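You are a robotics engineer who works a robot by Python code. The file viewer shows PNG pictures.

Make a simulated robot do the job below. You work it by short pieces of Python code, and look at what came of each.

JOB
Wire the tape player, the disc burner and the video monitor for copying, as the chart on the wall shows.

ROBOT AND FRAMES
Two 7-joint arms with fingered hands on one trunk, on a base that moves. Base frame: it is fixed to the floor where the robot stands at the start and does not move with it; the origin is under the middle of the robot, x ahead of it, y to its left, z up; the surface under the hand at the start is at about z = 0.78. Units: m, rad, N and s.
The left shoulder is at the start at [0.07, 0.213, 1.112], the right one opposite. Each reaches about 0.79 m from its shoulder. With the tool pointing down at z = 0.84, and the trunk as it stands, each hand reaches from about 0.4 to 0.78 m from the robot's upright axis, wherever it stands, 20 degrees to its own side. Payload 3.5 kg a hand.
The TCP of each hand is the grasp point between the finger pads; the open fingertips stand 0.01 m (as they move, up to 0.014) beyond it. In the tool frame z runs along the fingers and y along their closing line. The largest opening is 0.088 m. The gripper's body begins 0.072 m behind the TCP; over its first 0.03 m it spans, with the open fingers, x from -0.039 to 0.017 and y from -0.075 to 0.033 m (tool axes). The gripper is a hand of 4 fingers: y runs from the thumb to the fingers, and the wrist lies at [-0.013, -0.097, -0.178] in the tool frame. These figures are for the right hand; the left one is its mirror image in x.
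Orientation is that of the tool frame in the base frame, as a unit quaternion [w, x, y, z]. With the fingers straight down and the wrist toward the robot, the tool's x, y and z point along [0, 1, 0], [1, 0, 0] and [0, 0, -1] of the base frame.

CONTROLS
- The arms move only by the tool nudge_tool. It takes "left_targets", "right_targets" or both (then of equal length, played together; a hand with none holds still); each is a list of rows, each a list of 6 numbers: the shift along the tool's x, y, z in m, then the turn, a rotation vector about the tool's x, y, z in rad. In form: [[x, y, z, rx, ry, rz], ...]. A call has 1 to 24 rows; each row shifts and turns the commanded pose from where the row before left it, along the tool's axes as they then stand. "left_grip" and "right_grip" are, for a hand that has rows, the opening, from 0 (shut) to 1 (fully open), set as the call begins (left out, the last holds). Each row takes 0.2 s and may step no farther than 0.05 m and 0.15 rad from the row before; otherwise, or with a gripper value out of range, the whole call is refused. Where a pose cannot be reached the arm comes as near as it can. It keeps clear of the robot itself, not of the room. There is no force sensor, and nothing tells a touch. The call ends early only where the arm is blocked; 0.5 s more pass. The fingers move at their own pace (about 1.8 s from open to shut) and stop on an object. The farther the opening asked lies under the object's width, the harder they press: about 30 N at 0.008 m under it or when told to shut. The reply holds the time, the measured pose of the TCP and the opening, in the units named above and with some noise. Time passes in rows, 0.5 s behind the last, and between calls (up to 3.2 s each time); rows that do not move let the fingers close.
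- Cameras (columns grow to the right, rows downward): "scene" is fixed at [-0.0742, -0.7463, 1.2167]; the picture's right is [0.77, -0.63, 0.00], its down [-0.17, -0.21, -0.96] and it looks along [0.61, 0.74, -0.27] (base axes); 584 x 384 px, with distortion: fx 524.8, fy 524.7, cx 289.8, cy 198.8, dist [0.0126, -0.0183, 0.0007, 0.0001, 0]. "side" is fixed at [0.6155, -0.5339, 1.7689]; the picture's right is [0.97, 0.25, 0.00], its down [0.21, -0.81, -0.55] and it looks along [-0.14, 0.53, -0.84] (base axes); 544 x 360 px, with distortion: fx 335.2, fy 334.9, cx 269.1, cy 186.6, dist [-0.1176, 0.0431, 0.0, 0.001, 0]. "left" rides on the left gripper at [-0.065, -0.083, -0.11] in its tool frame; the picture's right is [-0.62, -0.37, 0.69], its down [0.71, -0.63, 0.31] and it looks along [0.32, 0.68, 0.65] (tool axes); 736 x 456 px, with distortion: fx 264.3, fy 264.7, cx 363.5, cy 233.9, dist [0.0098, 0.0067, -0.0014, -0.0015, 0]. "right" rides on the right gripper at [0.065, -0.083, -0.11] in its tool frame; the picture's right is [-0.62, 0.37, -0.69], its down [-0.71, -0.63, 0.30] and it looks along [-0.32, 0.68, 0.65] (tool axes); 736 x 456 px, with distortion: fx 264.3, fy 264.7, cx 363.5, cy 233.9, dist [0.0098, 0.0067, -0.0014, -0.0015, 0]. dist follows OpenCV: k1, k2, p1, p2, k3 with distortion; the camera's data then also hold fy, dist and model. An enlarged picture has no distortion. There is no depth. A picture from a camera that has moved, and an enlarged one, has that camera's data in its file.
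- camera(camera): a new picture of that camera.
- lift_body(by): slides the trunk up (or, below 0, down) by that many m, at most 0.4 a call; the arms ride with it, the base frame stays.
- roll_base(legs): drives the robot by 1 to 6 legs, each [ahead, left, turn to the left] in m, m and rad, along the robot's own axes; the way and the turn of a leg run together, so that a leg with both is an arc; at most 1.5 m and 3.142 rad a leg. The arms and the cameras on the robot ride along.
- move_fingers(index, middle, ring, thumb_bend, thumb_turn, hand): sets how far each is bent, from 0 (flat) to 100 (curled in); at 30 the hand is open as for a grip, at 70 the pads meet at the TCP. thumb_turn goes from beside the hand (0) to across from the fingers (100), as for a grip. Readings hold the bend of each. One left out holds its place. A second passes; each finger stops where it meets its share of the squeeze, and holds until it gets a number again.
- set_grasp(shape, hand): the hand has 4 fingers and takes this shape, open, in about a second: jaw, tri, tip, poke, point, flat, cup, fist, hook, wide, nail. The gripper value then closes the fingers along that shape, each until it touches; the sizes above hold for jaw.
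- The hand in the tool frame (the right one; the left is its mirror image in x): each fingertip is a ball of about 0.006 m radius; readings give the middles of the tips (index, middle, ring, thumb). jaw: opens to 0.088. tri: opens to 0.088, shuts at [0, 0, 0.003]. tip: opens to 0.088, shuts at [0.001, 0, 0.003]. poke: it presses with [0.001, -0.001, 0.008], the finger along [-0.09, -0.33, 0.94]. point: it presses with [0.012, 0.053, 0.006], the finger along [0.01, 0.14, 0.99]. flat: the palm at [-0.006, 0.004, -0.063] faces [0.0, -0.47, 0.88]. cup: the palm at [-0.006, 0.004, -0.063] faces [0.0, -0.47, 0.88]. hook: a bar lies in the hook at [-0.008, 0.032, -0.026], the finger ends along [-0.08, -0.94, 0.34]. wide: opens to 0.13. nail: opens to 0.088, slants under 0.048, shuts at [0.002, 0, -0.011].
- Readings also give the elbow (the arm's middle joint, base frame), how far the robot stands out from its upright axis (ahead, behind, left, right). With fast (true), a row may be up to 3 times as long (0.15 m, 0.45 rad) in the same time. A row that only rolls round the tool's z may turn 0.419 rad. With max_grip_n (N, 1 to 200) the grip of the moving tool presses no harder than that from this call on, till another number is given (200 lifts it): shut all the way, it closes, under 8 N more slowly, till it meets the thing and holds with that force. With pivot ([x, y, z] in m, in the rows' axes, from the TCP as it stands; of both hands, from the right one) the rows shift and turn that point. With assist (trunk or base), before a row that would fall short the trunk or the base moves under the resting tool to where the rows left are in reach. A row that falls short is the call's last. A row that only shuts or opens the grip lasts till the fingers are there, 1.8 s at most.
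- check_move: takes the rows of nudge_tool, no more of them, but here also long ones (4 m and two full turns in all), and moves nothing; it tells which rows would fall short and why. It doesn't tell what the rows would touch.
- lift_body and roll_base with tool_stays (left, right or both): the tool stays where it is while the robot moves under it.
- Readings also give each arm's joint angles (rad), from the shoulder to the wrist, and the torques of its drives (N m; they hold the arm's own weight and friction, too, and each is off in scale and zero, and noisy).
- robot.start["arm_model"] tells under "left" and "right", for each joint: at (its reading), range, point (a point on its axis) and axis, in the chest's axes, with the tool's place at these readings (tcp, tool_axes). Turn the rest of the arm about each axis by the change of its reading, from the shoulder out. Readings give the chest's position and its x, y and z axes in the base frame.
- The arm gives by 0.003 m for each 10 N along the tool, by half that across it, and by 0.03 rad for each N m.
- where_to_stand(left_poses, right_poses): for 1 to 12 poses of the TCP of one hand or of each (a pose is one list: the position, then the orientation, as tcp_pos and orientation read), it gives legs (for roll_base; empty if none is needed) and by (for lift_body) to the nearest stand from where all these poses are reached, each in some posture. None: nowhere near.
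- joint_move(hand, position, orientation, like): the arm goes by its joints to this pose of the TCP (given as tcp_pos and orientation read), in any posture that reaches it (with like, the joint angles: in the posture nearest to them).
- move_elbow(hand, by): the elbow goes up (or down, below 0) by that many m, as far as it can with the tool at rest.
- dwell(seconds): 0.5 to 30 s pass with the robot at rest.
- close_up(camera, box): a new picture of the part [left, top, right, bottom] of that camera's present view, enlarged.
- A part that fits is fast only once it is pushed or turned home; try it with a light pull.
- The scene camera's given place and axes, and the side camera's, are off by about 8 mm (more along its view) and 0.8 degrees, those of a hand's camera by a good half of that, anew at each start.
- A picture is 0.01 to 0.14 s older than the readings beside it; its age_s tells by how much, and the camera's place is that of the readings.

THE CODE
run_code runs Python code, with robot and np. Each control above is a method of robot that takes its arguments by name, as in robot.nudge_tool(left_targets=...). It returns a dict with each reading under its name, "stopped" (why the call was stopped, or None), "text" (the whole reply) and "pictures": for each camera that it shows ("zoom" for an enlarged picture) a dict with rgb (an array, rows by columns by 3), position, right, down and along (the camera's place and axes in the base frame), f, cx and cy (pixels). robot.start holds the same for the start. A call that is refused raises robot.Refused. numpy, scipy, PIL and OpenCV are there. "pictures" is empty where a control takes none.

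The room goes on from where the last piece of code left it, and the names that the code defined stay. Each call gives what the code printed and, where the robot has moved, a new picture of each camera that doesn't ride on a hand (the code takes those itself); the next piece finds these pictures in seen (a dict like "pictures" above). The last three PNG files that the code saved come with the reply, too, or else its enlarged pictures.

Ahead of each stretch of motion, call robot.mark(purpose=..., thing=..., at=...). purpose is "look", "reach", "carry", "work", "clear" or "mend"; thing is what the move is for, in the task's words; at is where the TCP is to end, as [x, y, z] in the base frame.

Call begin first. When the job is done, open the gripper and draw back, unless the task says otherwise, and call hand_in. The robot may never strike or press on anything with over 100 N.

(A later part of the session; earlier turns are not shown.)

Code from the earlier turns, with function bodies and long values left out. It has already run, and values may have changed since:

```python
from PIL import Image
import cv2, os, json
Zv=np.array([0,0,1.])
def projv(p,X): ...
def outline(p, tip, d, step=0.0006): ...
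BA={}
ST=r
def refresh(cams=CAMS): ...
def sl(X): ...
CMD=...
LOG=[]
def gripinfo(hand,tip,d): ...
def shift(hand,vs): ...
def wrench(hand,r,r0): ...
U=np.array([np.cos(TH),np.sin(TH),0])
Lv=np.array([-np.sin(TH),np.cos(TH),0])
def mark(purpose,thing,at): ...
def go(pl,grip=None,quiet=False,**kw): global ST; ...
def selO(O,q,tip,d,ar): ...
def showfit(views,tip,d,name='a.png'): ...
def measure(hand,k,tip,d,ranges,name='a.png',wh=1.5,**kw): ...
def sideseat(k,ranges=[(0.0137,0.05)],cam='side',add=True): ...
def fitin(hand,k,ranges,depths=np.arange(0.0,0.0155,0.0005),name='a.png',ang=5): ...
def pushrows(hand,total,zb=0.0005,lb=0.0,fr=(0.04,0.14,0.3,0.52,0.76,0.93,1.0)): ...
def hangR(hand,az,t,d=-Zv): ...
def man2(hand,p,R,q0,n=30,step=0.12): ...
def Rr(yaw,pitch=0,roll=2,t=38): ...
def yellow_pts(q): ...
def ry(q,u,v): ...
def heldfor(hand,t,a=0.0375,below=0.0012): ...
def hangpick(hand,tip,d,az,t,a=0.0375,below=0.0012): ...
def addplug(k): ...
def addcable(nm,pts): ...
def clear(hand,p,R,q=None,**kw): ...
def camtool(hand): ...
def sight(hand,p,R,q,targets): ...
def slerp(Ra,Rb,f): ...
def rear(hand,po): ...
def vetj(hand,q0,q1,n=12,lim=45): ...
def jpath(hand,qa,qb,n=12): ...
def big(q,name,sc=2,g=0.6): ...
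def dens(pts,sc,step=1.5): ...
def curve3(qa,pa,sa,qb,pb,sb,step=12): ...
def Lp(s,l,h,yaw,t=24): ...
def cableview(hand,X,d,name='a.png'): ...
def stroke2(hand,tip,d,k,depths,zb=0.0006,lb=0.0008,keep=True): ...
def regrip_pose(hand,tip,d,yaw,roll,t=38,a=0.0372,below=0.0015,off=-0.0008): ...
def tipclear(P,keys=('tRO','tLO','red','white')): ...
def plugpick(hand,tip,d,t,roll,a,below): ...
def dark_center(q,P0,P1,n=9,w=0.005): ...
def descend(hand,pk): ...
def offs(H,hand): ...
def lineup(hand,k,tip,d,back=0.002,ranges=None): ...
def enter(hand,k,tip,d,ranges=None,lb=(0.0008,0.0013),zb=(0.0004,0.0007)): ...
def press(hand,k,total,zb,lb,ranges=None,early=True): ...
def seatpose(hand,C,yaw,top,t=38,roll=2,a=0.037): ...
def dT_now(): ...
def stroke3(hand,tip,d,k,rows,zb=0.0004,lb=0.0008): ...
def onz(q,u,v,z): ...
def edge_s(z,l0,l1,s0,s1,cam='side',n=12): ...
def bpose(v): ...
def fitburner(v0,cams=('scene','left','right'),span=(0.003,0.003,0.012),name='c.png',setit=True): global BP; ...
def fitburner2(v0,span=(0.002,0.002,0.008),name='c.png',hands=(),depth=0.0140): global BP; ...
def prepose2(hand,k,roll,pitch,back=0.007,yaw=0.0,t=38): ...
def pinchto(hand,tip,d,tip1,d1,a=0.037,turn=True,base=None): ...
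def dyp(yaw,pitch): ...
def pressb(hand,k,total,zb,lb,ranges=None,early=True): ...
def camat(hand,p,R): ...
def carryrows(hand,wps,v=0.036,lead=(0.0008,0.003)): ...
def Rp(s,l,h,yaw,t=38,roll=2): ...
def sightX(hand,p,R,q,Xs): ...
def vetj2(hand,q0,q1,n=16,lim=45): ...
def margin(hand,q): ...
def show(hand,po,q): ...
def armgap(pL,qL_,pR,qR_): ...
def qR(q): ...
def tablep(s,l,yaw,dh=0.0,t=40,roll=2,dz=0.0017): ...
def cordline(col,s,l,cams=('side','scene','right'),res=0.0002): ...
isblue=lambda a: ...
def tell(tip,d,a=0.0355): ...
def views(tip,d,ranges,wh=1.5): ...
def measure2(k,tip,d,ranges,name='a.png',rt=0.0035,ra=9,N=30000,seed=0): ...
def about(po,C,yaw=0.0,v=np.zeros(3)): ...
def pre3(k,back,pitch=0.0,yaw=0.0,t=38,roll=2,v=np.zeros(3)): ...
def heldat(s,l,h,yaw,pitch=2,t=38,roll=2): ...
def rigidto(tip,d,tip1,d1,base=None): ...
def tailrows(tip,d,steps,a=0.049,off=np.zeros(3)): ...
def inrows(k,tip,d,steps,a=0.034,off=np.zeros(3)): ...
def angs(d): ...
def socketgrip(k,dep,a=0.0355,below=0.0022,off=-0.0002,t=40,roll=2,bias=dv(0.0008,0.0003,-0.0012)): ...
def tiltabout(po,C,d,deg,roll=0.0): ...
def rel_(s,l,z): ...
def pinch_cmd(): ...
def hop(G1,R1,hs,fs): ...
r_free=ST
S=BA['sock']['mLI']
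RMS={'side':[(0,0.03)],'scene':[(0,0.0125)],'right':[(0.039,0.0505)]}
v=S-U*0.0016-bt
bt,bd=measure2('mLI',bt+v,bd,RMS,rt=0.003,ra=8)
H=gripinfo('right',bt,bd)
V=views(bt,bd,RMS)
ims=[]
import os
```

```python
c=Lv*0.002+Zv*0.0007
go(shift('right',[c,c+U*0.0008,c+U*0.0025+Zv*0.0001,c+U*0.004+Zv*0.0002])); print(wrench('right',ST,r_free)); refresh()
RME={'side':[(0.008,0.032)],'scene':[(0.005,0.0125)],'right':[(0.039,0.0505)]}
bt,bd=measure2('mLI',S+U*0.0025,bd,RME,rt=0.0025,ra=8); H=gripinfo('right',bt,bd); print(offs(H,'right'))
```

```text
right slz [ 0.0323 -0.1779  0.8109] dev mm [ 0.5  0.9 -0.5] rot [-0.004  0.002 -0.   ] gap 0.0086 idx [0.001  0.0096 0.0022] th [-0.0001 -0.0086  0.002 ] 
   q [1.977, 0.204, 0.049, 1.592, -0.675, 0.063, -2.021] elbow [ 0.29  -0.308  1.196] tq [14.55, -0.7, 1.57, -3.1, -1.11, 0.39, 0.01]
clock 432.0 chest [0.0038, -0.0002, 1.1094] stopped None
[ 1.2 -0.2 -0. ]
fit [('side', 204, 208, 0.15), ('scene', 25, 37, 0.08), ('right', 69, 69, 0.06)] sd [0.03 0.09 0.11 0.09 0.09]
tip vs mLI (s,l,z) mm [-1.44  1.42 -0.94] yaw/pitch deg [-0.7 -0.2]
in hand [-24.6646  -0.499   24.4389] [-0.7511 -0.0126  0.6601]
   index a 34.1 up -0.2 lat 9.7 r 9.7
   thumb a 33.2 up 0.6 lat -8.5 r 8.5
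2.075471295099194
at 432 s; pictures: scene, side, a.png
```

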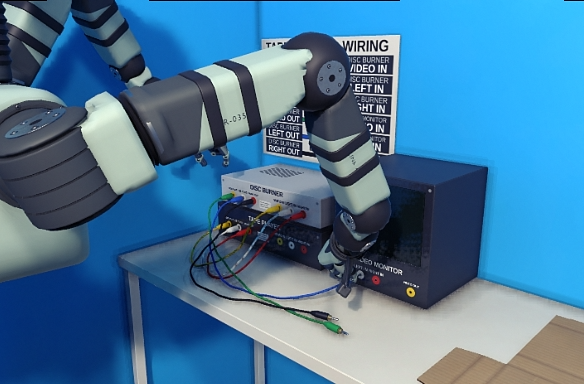

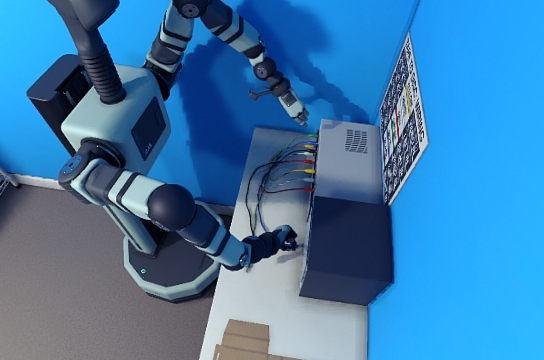

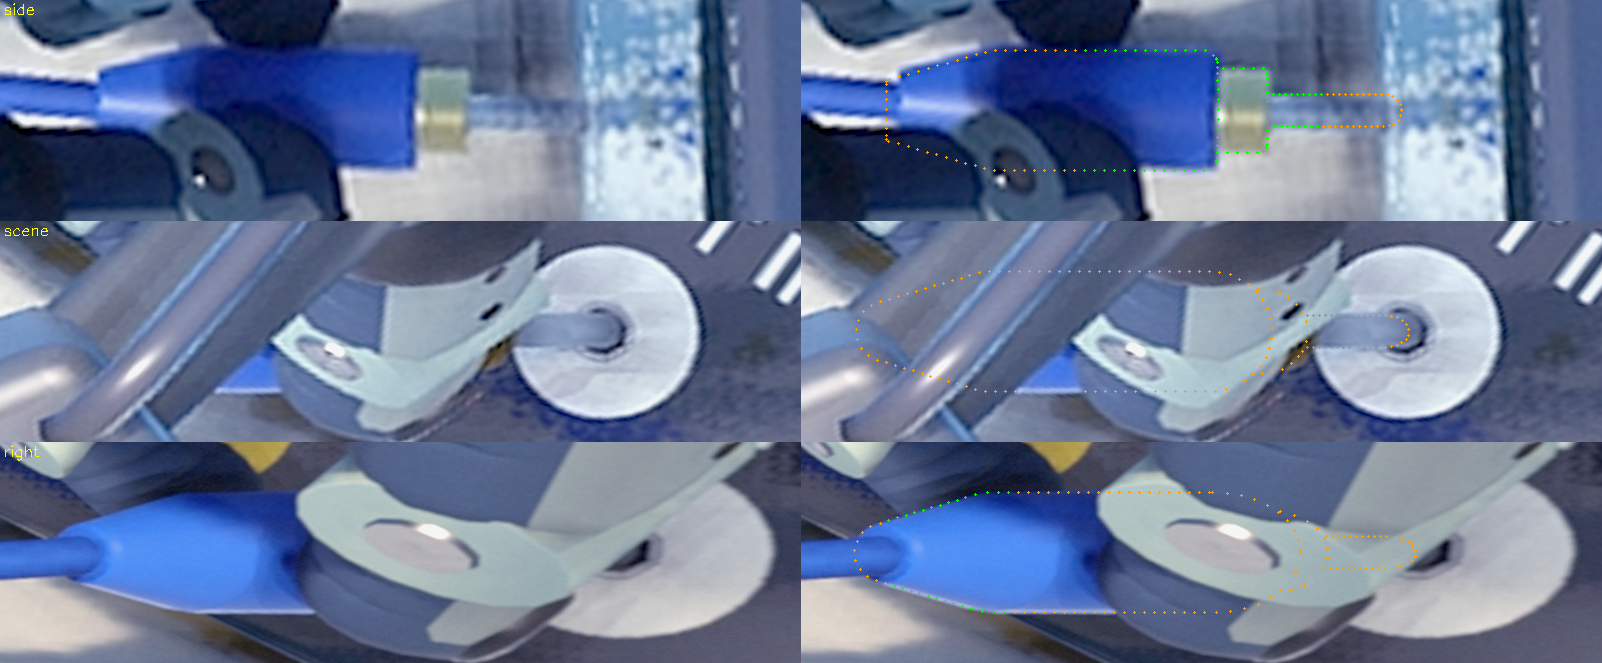

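```python
def tipzoom(k,tip,d,ranges,name='b.png',mmpx=30,back=0.003):
    S=BA['sock'][k]; V=views(tip,d,ranges); ims=[]
    for q,ar,w in V:
        c=projv(q,S-U*back); mm=q['f']/((S-q['position'])@q['along'])/1000; sc=mmpx/mm
        M=np.array([[sc,0,300-sc*(c[0]-0.5)],[0,sc,200-sc*(c[1]-0.5)]]); im=cv2.warpAffine(q['rgb'],M,(600,400),flags=cv2.INTER_CUBIC)
        im=(np.clip(im/max(np.percentile(im,99),60),0,1)**0.7*245).astype(np.uint8)
        O=outline(q,tip,d,0.001); P=tip-O[:,:1]*d+O[:,1:4]
        for u in projv(q,P): cv2.circle(im,(int(round(300+sc*(u[0]-c[0]))),int(round(200+sc*(u[1]-c[1])))),1,(255,0,0),-1)
        u=projv(q,S); cv2.drawMarker(im,(int(300+sc*(u[0]-c[0])),int(200+sc*(u[1]-c[1]))),(0,255,0),0,14,1)
        for nm,e in (('L',Lv),('Z',Zv),('U',U)):
            u2=projv(q,S+e*0.002); cv2.putText(im,nm,(int(300+sc*(u2[0]-c[0]))-5,int(200+sc*(u2[1]-c[1]))+5),0,0.5,(255,255,0),1)
        ims.append(im)
    Image.fromarray(np.hstack(ims)).save(name)
t_,d_=fitin('right','mLI',RME,ang=6); tipzoom('mLI',t_,d_,RME)
```

```text
mLI depth 1.7 mm yaw -3.5 pitch 1.5 score 3.32
at 432 s; pictures: a.png, b.png
```

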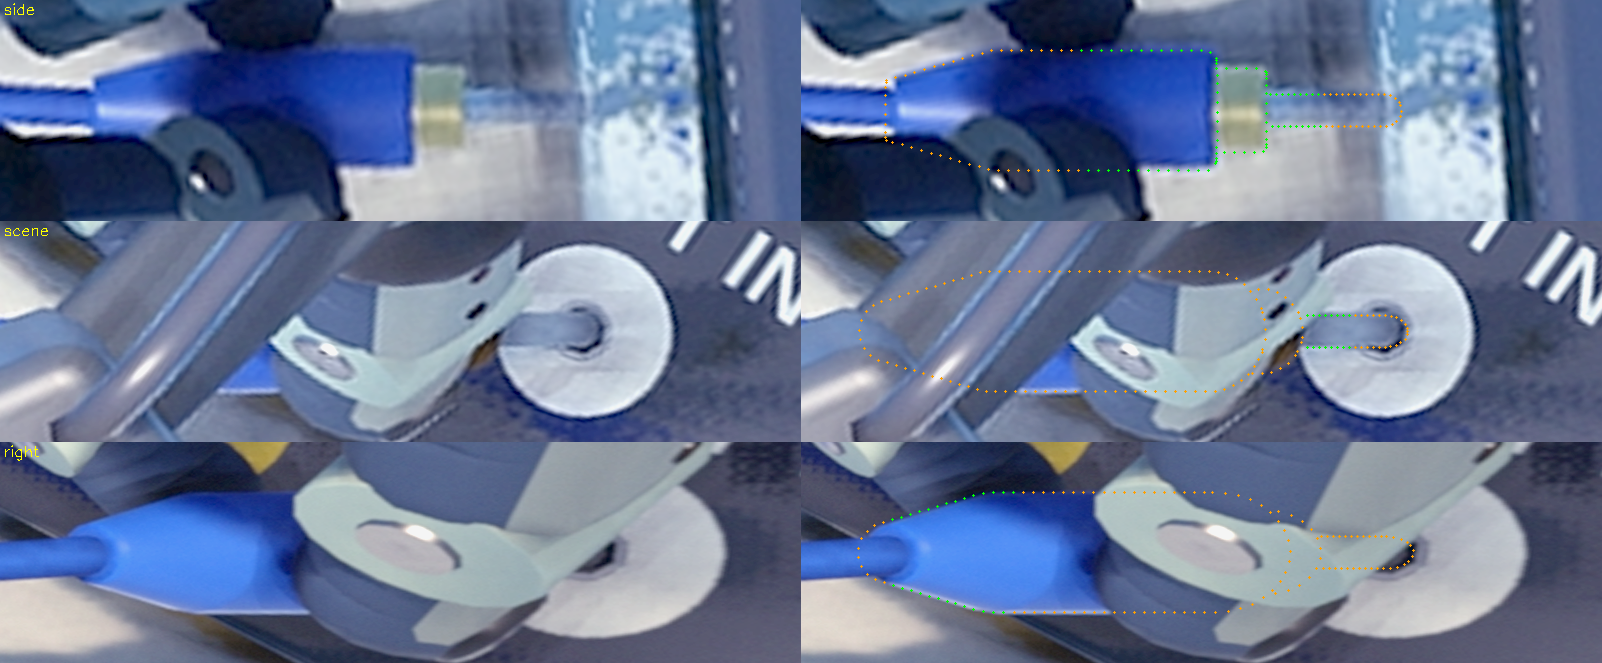

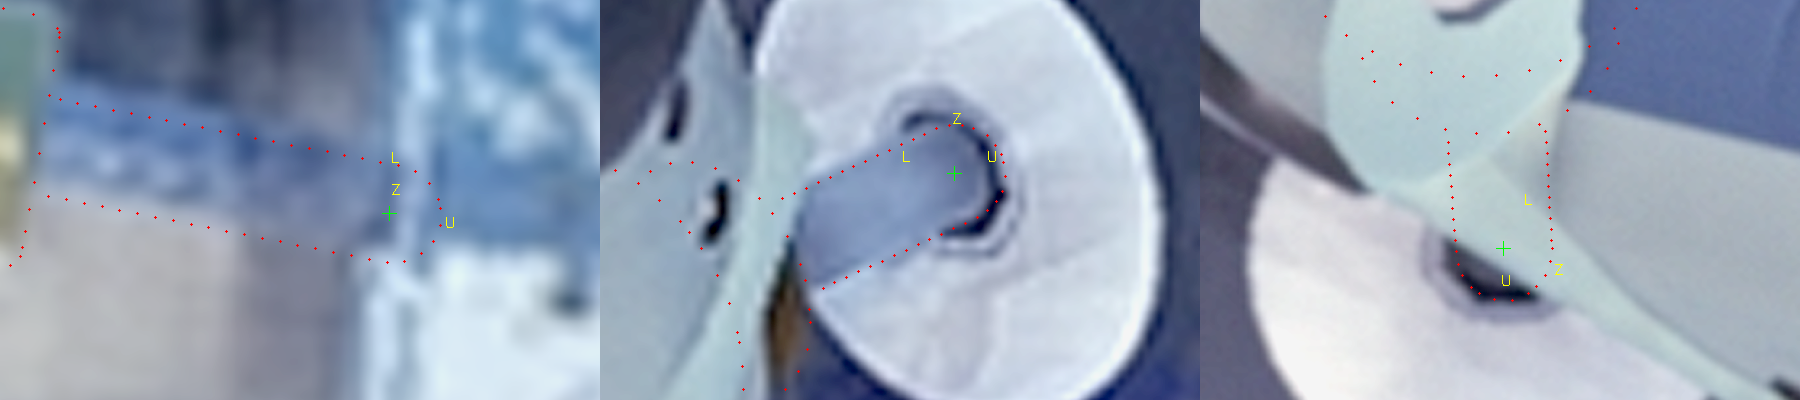

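```python
v=U*0.0062-Lv*0.0006+Zv*0.0003
go(shift('right',[v*0.25,v*0.7,v])); print(wrench('right',ST,r_free)); refresh()
RMI={'side':[(0.0135,0.032)],'right':[(0.039,0.0505)]}
bt,bd=fitin('right','mLI',RMI,ang=7); H=gripinfo('right',bt,bd); print(offs(H,'right')); tipzoom('mLI',bt,bd,RME)
```

```text
right slz [ 0.0265 -0.1791  0.8114] dev mm [ 0.9  0.3 -0.3] rot [-0.004  0.002 -0.   ] gap 0.0087 idx [0.001  0.0096 0.0022] th [-0.0001 -0.0086  0.002 ] 
   q [1.967, 0.202, 0.052, 1.562, -0.672, 0.049, -2.009] elbow [ 0.289 -0.308  1.196] tq [15.41, -1.21, 1.67, -3.64, -0.99, 0.63, -0.04]
clock 433.1 chest [0.0033, -0.0002, 1.1094] stopped None
[ 2.9 -0.2  0.5]
mLI depth 2.8 mm yaw -1.5 pitch 7.2 score 3.52
in hand [-22.7984  -1.3963  21.0772] [-0.8293 -0.0287  0.558 ]
   index a 30.6 up 2.4 lat 10.1 r 10.4
   thumb a 29.3 up 3.2 lat -8.0 r 8.6
4.757569550080011
at 433 s; pictures: scene, side, a.png, b.png
```

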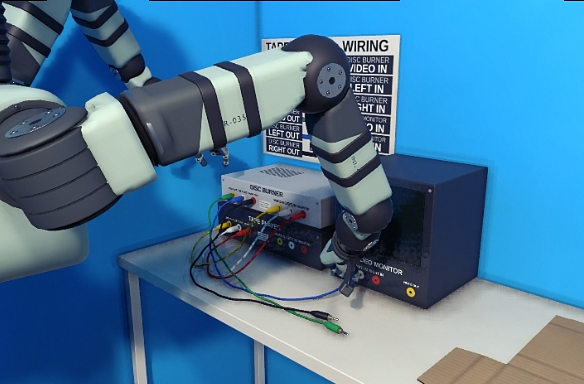

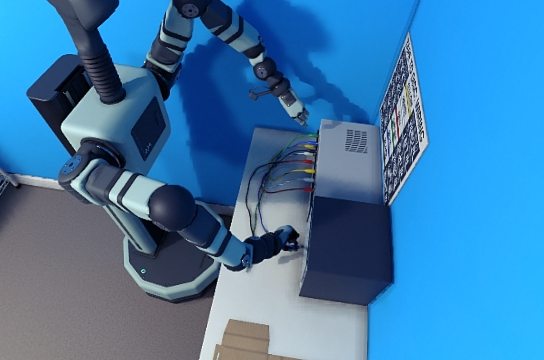

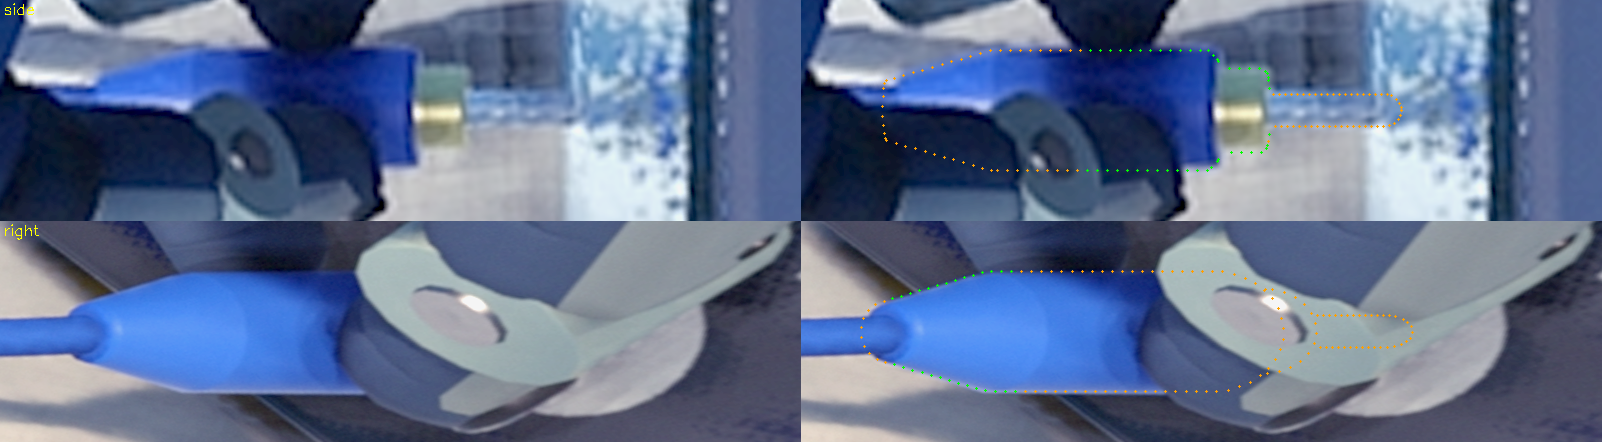

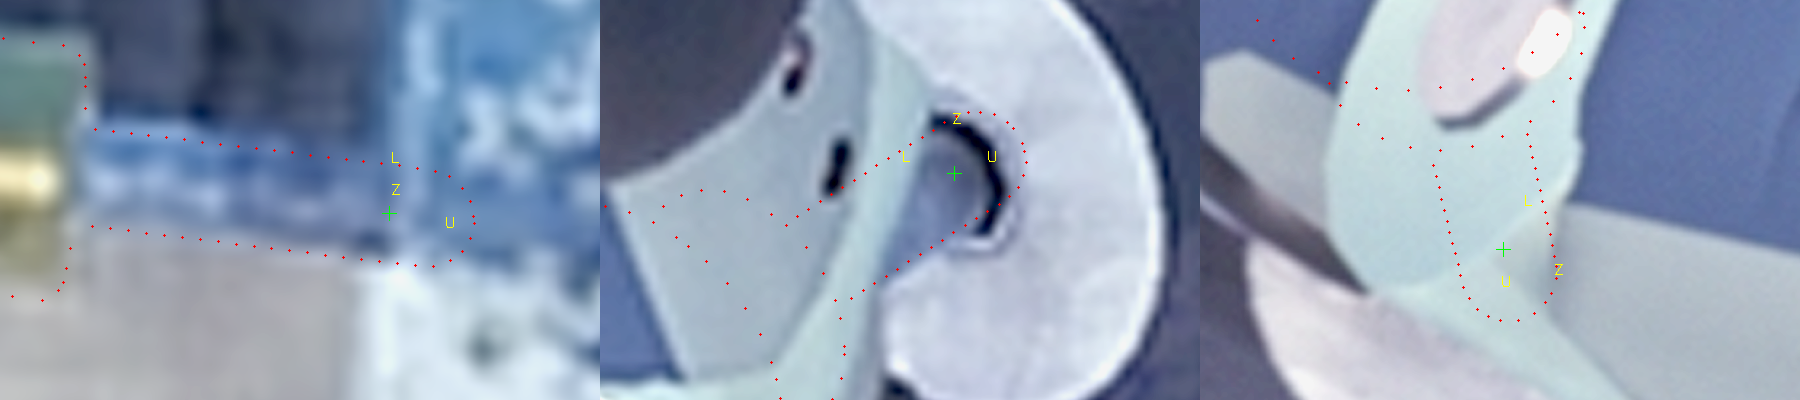

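```python
v=-Zv*0.0068+U*0.0016
mark('mend','blue plug at the monitor LEFT IN (pinch sliding off)',CMD['right'][0]+v)
go(shift('right',[-Zv*0.004+U*0.0006,v])); print(wrench('right',ST,r_free)); refresh()
RMF={'side':[(0.006,0.045)],'right':[(0.036,0.0512)],'scene':[(0.036,0.0512)]}
d0=dyp(-2,19); bt,bd=measure2('mLI',S+d0*0.0025,d0,RMF,rt=0.005,ra=10); H=gripinfo('right',bt,bd); print(offs(H,'right')); tipzoom('mLI',bt,bd,RME)
```

```text
right slz [ 0.0253 -0.1795  0.805 ] dev mm [ 1.2 -0.2  0.1] rot [-0.004  0.002 -0.   ] gap 0.008 idx [0.001  0.0091 0.003 ] th [ 0.0015 -0.008   0.0023] 
   q [1.944, 0.199, 0.056, 1.538, -0.674, 0.049, -2.007] elbow [ 0.288 -0.306  1.19 ] tq [15.41, -1.26, 1.38, -3.91, -0.77, 0.82, -0.1]
clock 434.0 chest [0.0028, -0.0006, 1.1098] stopped None
[4.4 0.1 1.5]
fit [('side', 228, 255, 0.19), ('right', 84, 84, 0.04), ('scene', 54, 83, 0.16)] sd [0.07 0.19 0.34 0.17 0.28]
tip vs mLI (s,l,z) mm [-3.    1.04 -0.3 ] yaw/pitch deg [-1.3 20.4]
in hand [-25.0776  -0.8472  15.9005] [-0.9347 -0.033   0.354 ]
   index a 29.3 up 2.8 lat 9.0 r 9.4
   thumb a 29.4 up 3.3 lat -8.1 r 8.8
5.984870264158287
at 434 s; pictures: scene, side, a.png, b.png
```

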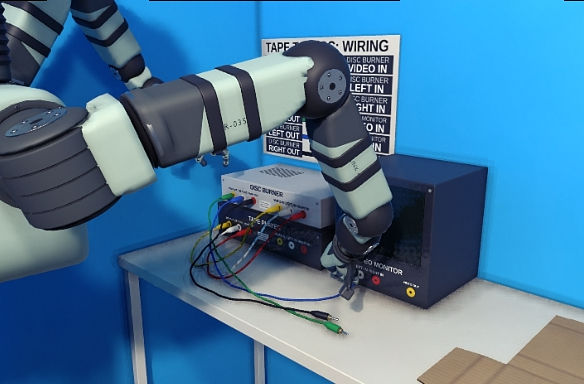

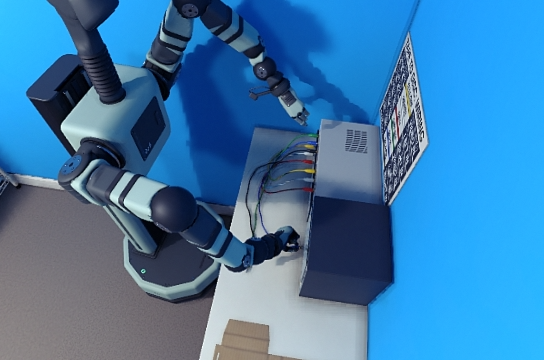

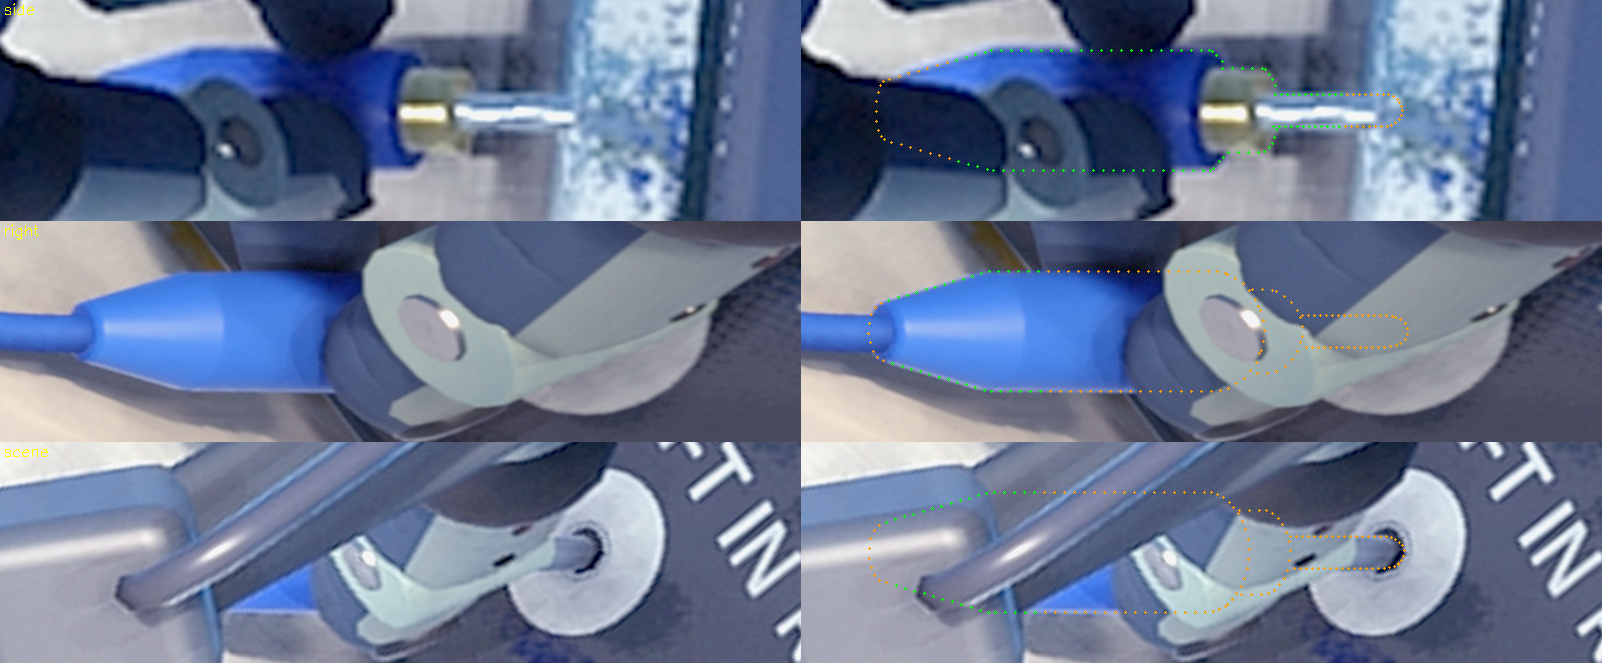

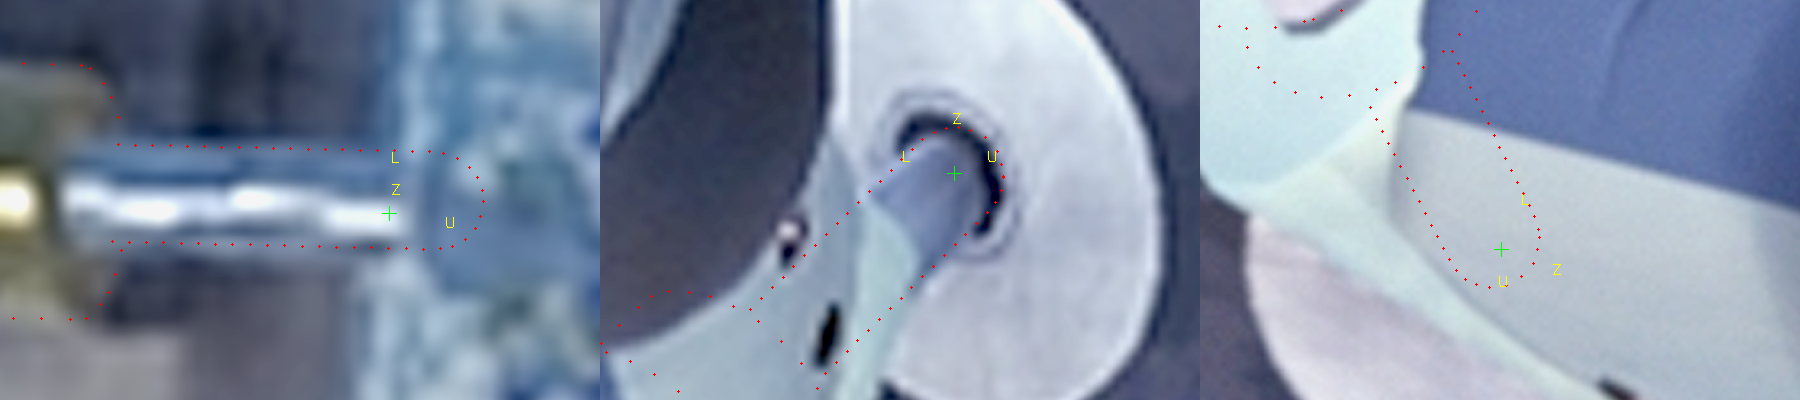

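```python
v=-Zv*0.008-U*0.0038+Lv*0.0002
go(shift('right',[np.zeros(3),v*0.5,v]),grip={'right':0.165}); print(wrench('right',ST,r_free)); refresh()
d0=dyp(-2,22); bt,bd=measure2('mLI',S+d0*0.0025,d0,RMF,rt=0.005,ra=10); H=gripinfo('right',bt,bd); print(offs(H,'right')); tipzoom('mLI',bt,bd,RME)
```

```text
right slz [ 0.0276 -0.1796  0.7959] dev mm [-0.3 -0.4 -1. ] rot [-0.004 -0.001 -0.   ] gap 0.016 idx [0.0009 0.012  0.0035] th [-0.0003 -0.0139  0.002 ] 
   q [1.923, 0.199, 0.054, 1.536, -0.679, 0.065, -2.021] elbow [ 0.283 -0.307  1.186] tq [15.32, -0.37, 1.71, -2.55, -1.05, 0.25, 0.02]
clock 435.8 chest [0.0031, 0.0002, 1.1108] stopped None
[-0.6  0.6 -1.3]
fit [('side', 242, 252, 0.21), ('right', 86, 86, 0.09), ('scene', 39, 85, 0.13)] sd [0.05 0.15 0.3  0.13 0.21]
tip vs mLI (s,l,z) mm [-2.33  1.54 -1.16] yaw/pitch deg [-2.7 11. ]
in hand [-31.5402  -0.5323  10.7317] [-0.863  -0.0521  0.5025]
   index a 32.3 up -10.1 lat 10.9 r 14.8
   thumb a 30.7 up -8.2 lat -15.0 r 17.1
-6.588554983675714
at 436 s; pictures: scene, side, a.png, b.png
```

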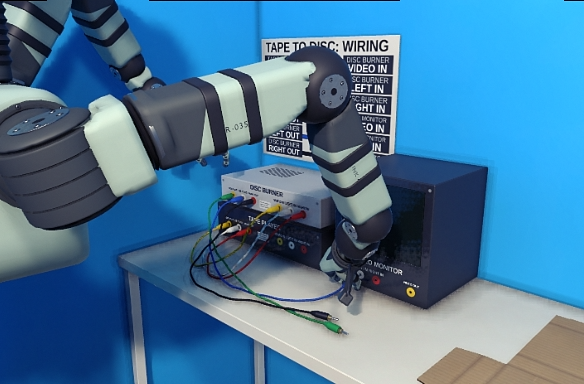

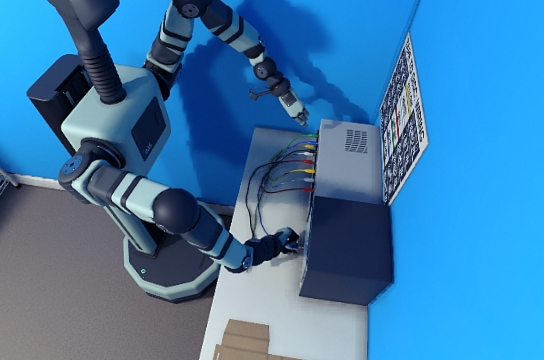

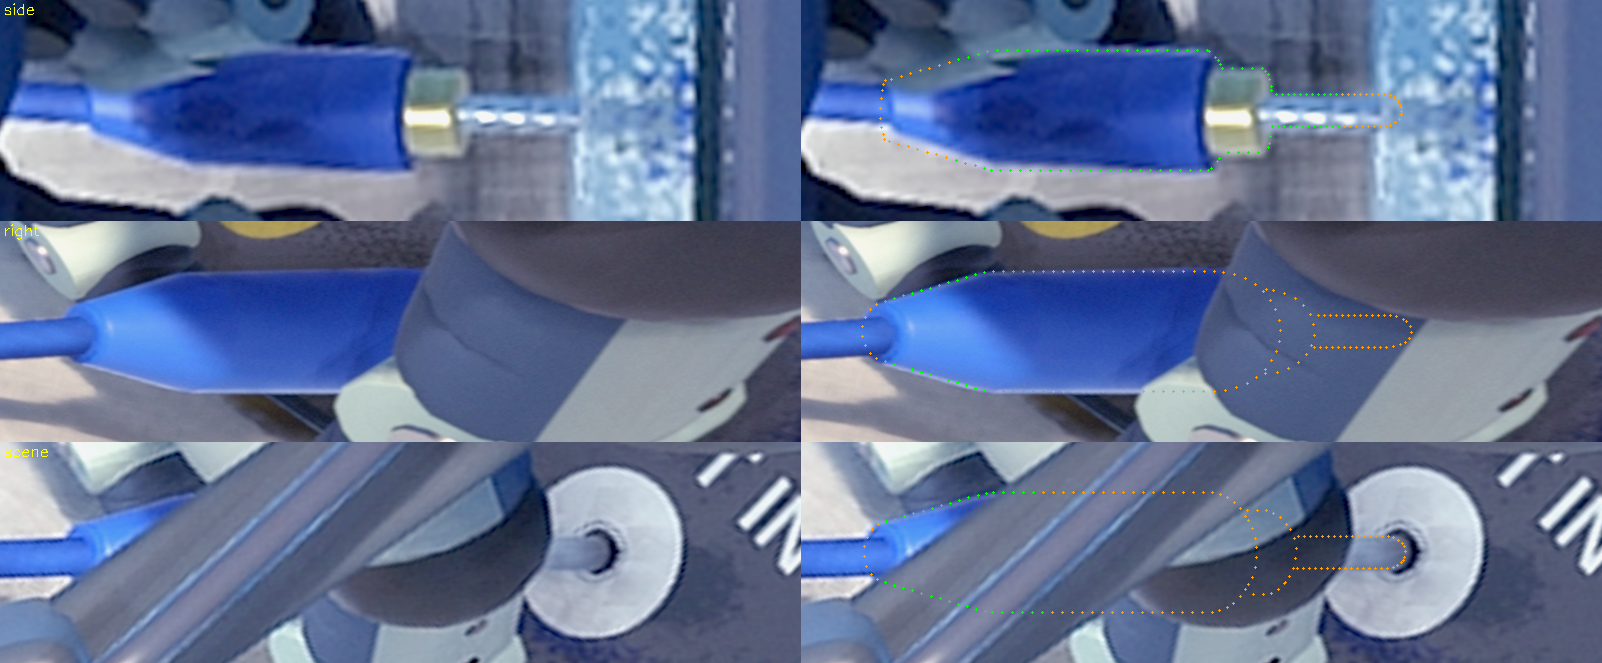

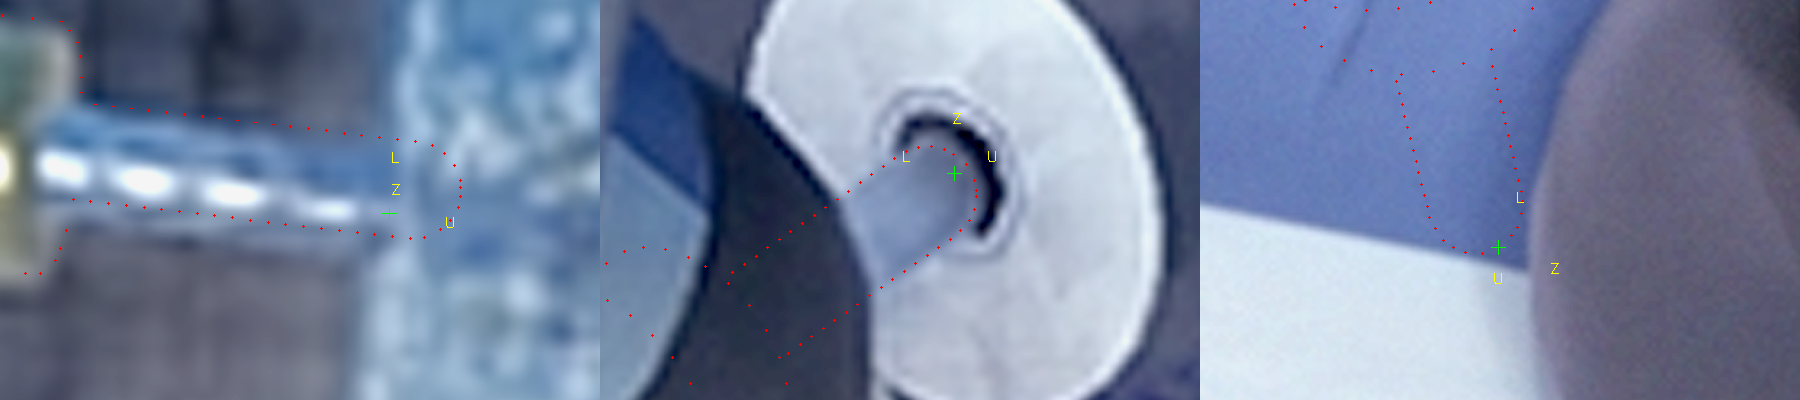

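```python
v=Zv*0.0048-U*0.0044+Lv*0.0024
go(shift('right',[Lv*0.0015+Zv*0.0005,v*0.65+Lv*0.0008,v]),grip={'right':0.205}); refresh()
bt,bd=measure2('mLI',S+bd*0.0023,bd,RMF,rt=0.004,ra=8); H=gripinfo('right',bt,bd); print(offs(H,'right')); tipzoom('mLI',bt,bd,RME)
```

```text
right slz [ 0.032  -0.1767  0.8012] dev mm [-0.3  0.1 -0.5] rot [-0.004  0.002 -0.   ] gap 0.02 idx [0.0009 0.0147 0.003 ] th [ 0.0001 -0.0164  0.0019] 
   q [1.946, 0.195, 0.052, 1.573, -0.677, 0.077, -2.026] elbow [ 0.289 -0.306  1.19 ] tq [15.1, -0.53, 1.36, -2.55, -1.14, 0.33, -0.01]
clock 436.9 chest [0.0032, 0.0002, 1.1108] stopped None
fit [('side', 248, 254, 0.15), ('right', 84, 84, 0.08), ('scene', 40, 86, 0.14)] sd [0.07 0.16 0.31 0.13 0.22]
tip vs mLI (s,l,z) mm [-2.26  0.7  -0.04] yaw/pitch deg [-4.2 12.7]
in hand [-32.6123  -3.9394  16.6741] [-0.8759 -0.0793  0.4759]
   index a 37.3 up -4.0 lat 15.7 r 16.2
   thumb a 34.7 up -2.6 lat -15.3 r 15.5
-0.9134182357339177
at 437 s; pictures: scene, side, a.png, b.png
```

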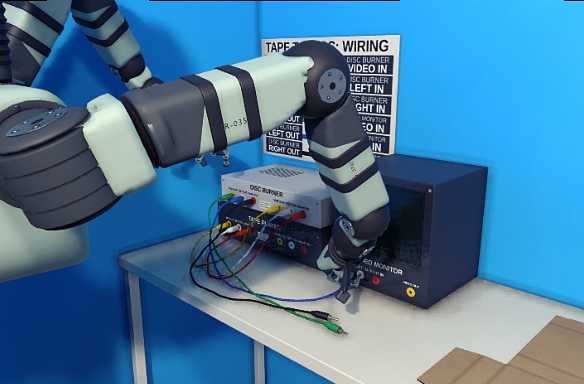

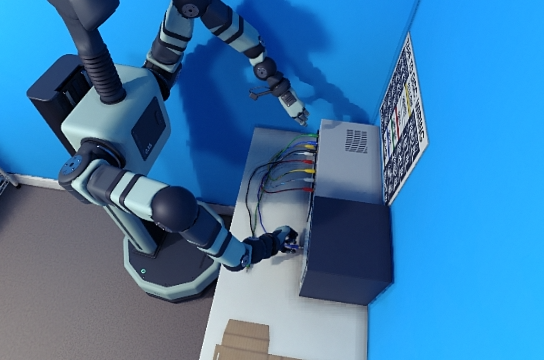

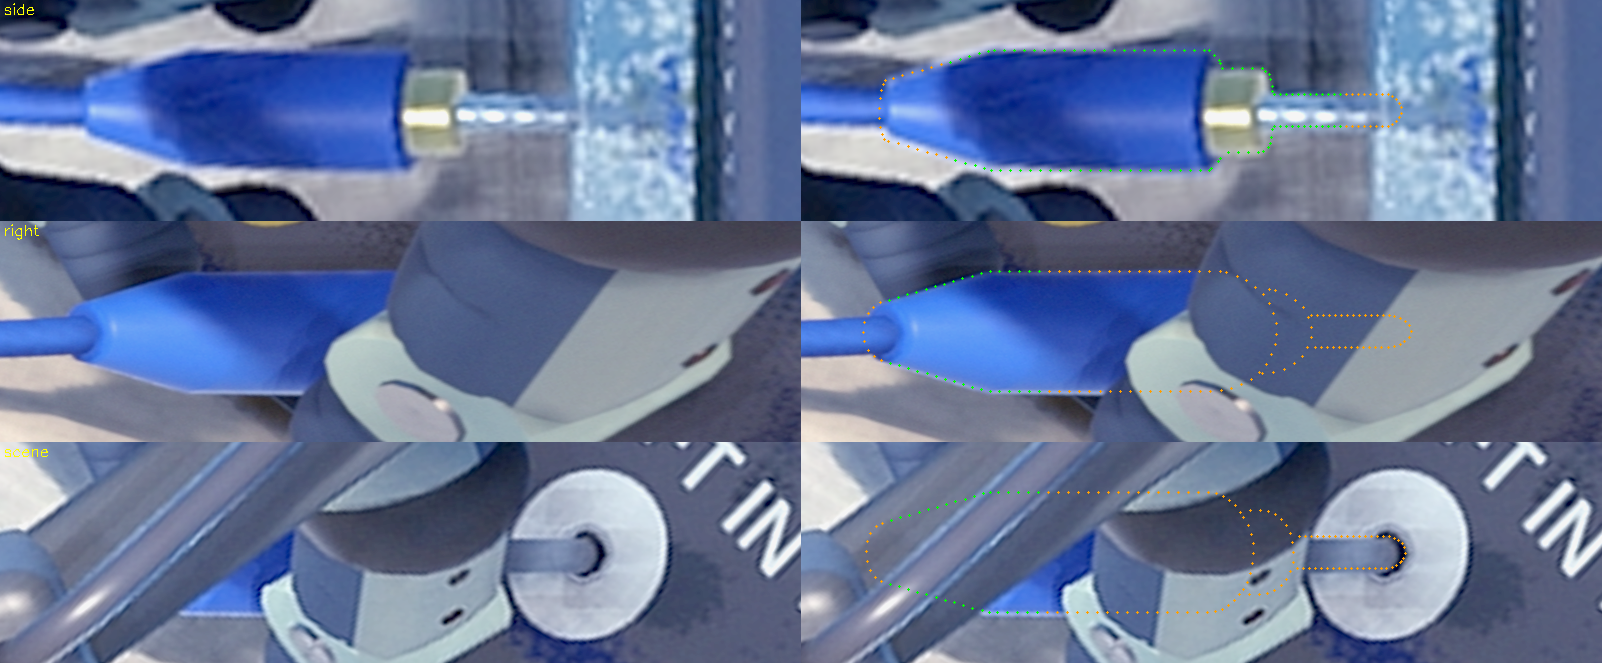

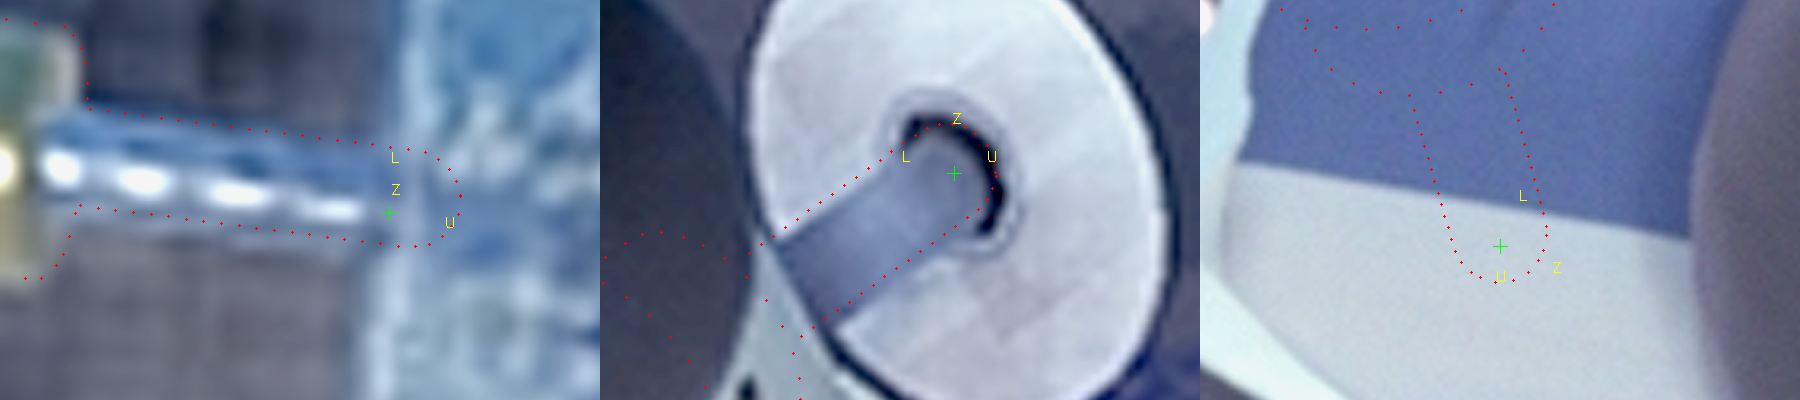

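```python
v=U*0.0007+Zv*0.0002
go(shift('right',[v*0.5,v,v]),grip={'right':0},max_grip_n=7); print(wrench('right',ST,r_free)); refresh()
bt,bd=measure2('mLI',bt,bd,RMF,rt=0.002,ra=6,N=15000); H=gripinfo('right',bt,bd); print(offs(H,'right')); tipzoom('mLI',bt,bd,RME)
```

```text
right slz [ 0.0311 -0.1778  0.8016] dev mm [-0.4 -1.  -0.3] rot [-0.004  0.002 -0.   ] gap 0.0112 idx [0.0015 0.0099 0.0033] th [-0.0002 -0.0099  0.0017] 
   q [1.946, 0.197, 0.052, 1.569, -0.677, 0.075, -2.023] elbow [ 0.289 -0.306  1.19 ] tq [14.54, -1.02, 1.68, -2.9, -1.09, 0.2, 0.04]
clock 438.4 chest [0.003, 0.0002, 1.1108] stopped None
[ 0.5 -0.5  0.2]
fit [('side', 216, 256, 0.16), ('right', 86, 86, 0.05), ('scene', 49, 84, 0.12)] sd [0.07 0.15 0.27 0.14 0.21]
tip vs mLI (s,l,z) mm [-1.96  0.8   0.4 ] yaw/pitch deg [-4.1 17.4]
in hand [-31.887   -3.3168  15.9551] [-0.9125 -0.0793  0.4012]
   index a 36.6 up -1.9 lat 10.3 r 10.5
   thumb a 34.1 up 0.3 lat -9.3 r 9.3
1.7665359493574446
at 438 s; pictures: scene, side, a.png, b.png
```

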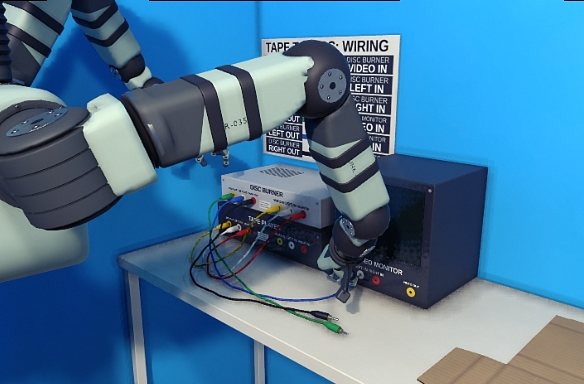

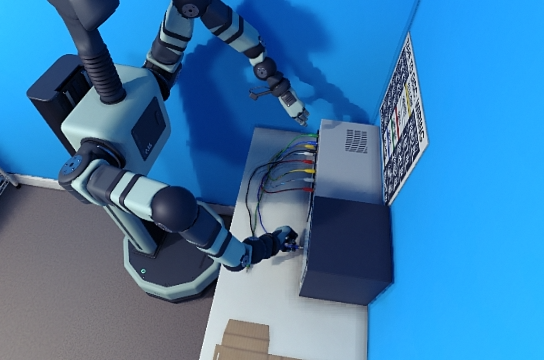

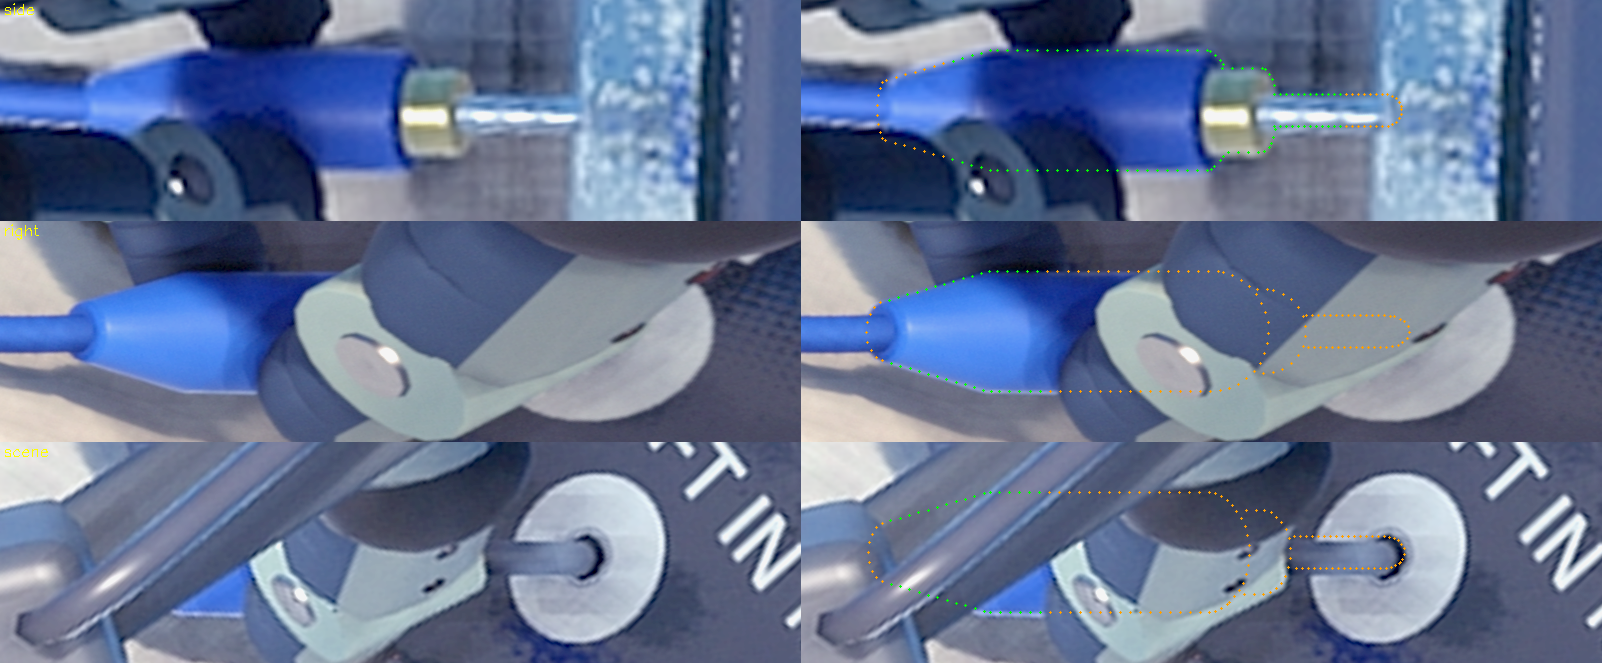

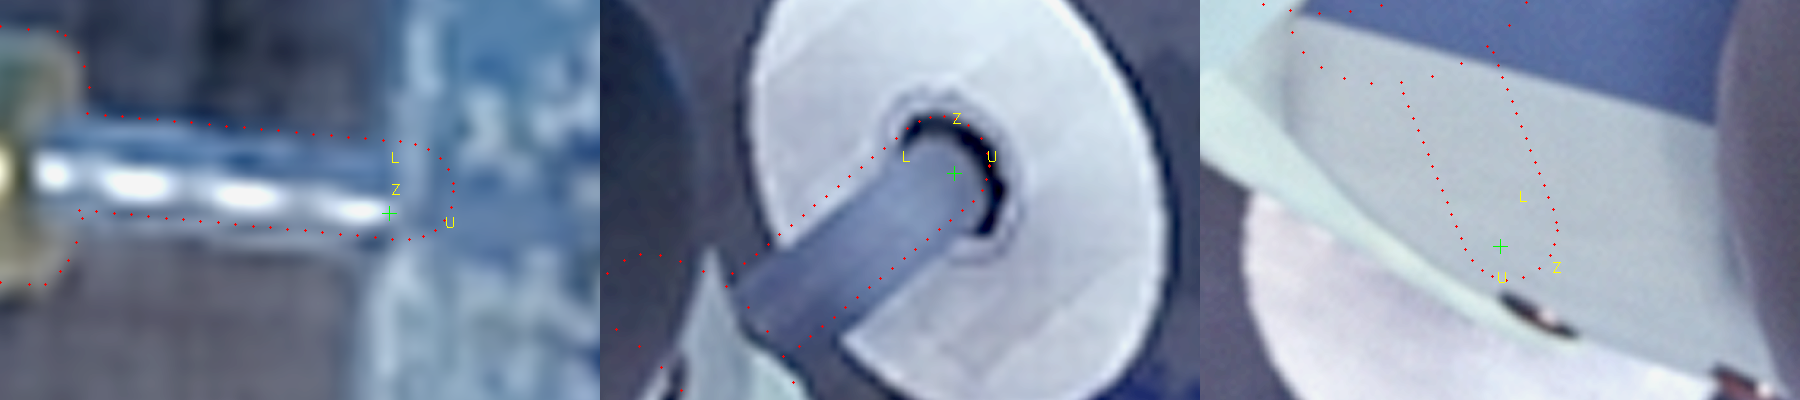

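```python
v=-Zv*0.0021+U*0.0003
go(shift('right',[v*0.4,v]),grip={'right':0.165}); refresh()
d0=dyp(-4,13); bt,bd=measure2('mLI',S+d0*0.002,d0,RMF,rt=0.003,ra=7,N=20000); H=gripinfo('right',bt,bd); print(offs(H,'right')); tipzoom('mLI',bt,bd,RME)
```

```text
right slz [ 0.0318 -0.176   0.7997] dev mm [ 0.6  0.8 -0.1] rot [-0.004  0.002 -0.   ] gap 0.0143 idx [0.0012 0.0117 0.0028] th [ 0.0002 -0.0114  0.0026] 
   q [1.939, 0.195, 0.052, 1.562, -0.679, 0.075, -2.025] elbow [ 0.285 -0.308  1.187] tq [14.71, -0.78, 1.45, -3.22, -1.05, 0.19, 0.01]
clock 439.4 chest [0.003, 0.0002, 1.1108] stopped None
fit [('side', 231, 255, 0.19), ('right', 83, 83, 0.05), ('scene', 55, 84, 0.12)] sd [0.07 0.16 0.27 0.15 0.22]
tip vs mLI (s,l,z) mm [-1.4  -0.14  1.19] yaw/pitch deg [-5.6 21.3]
in hand [-33.0691  -4.2881  13.1702] [-0.935  -0.1081  0.3377]
   index a 37.3 up -1.9 lat 12.0 r 12.2
   thumb a 33.9 up -1.4 lat -10.8 r 10.9
1.1482053224974258
at 440 s; pictures: scene, side, a.png, b.png
```

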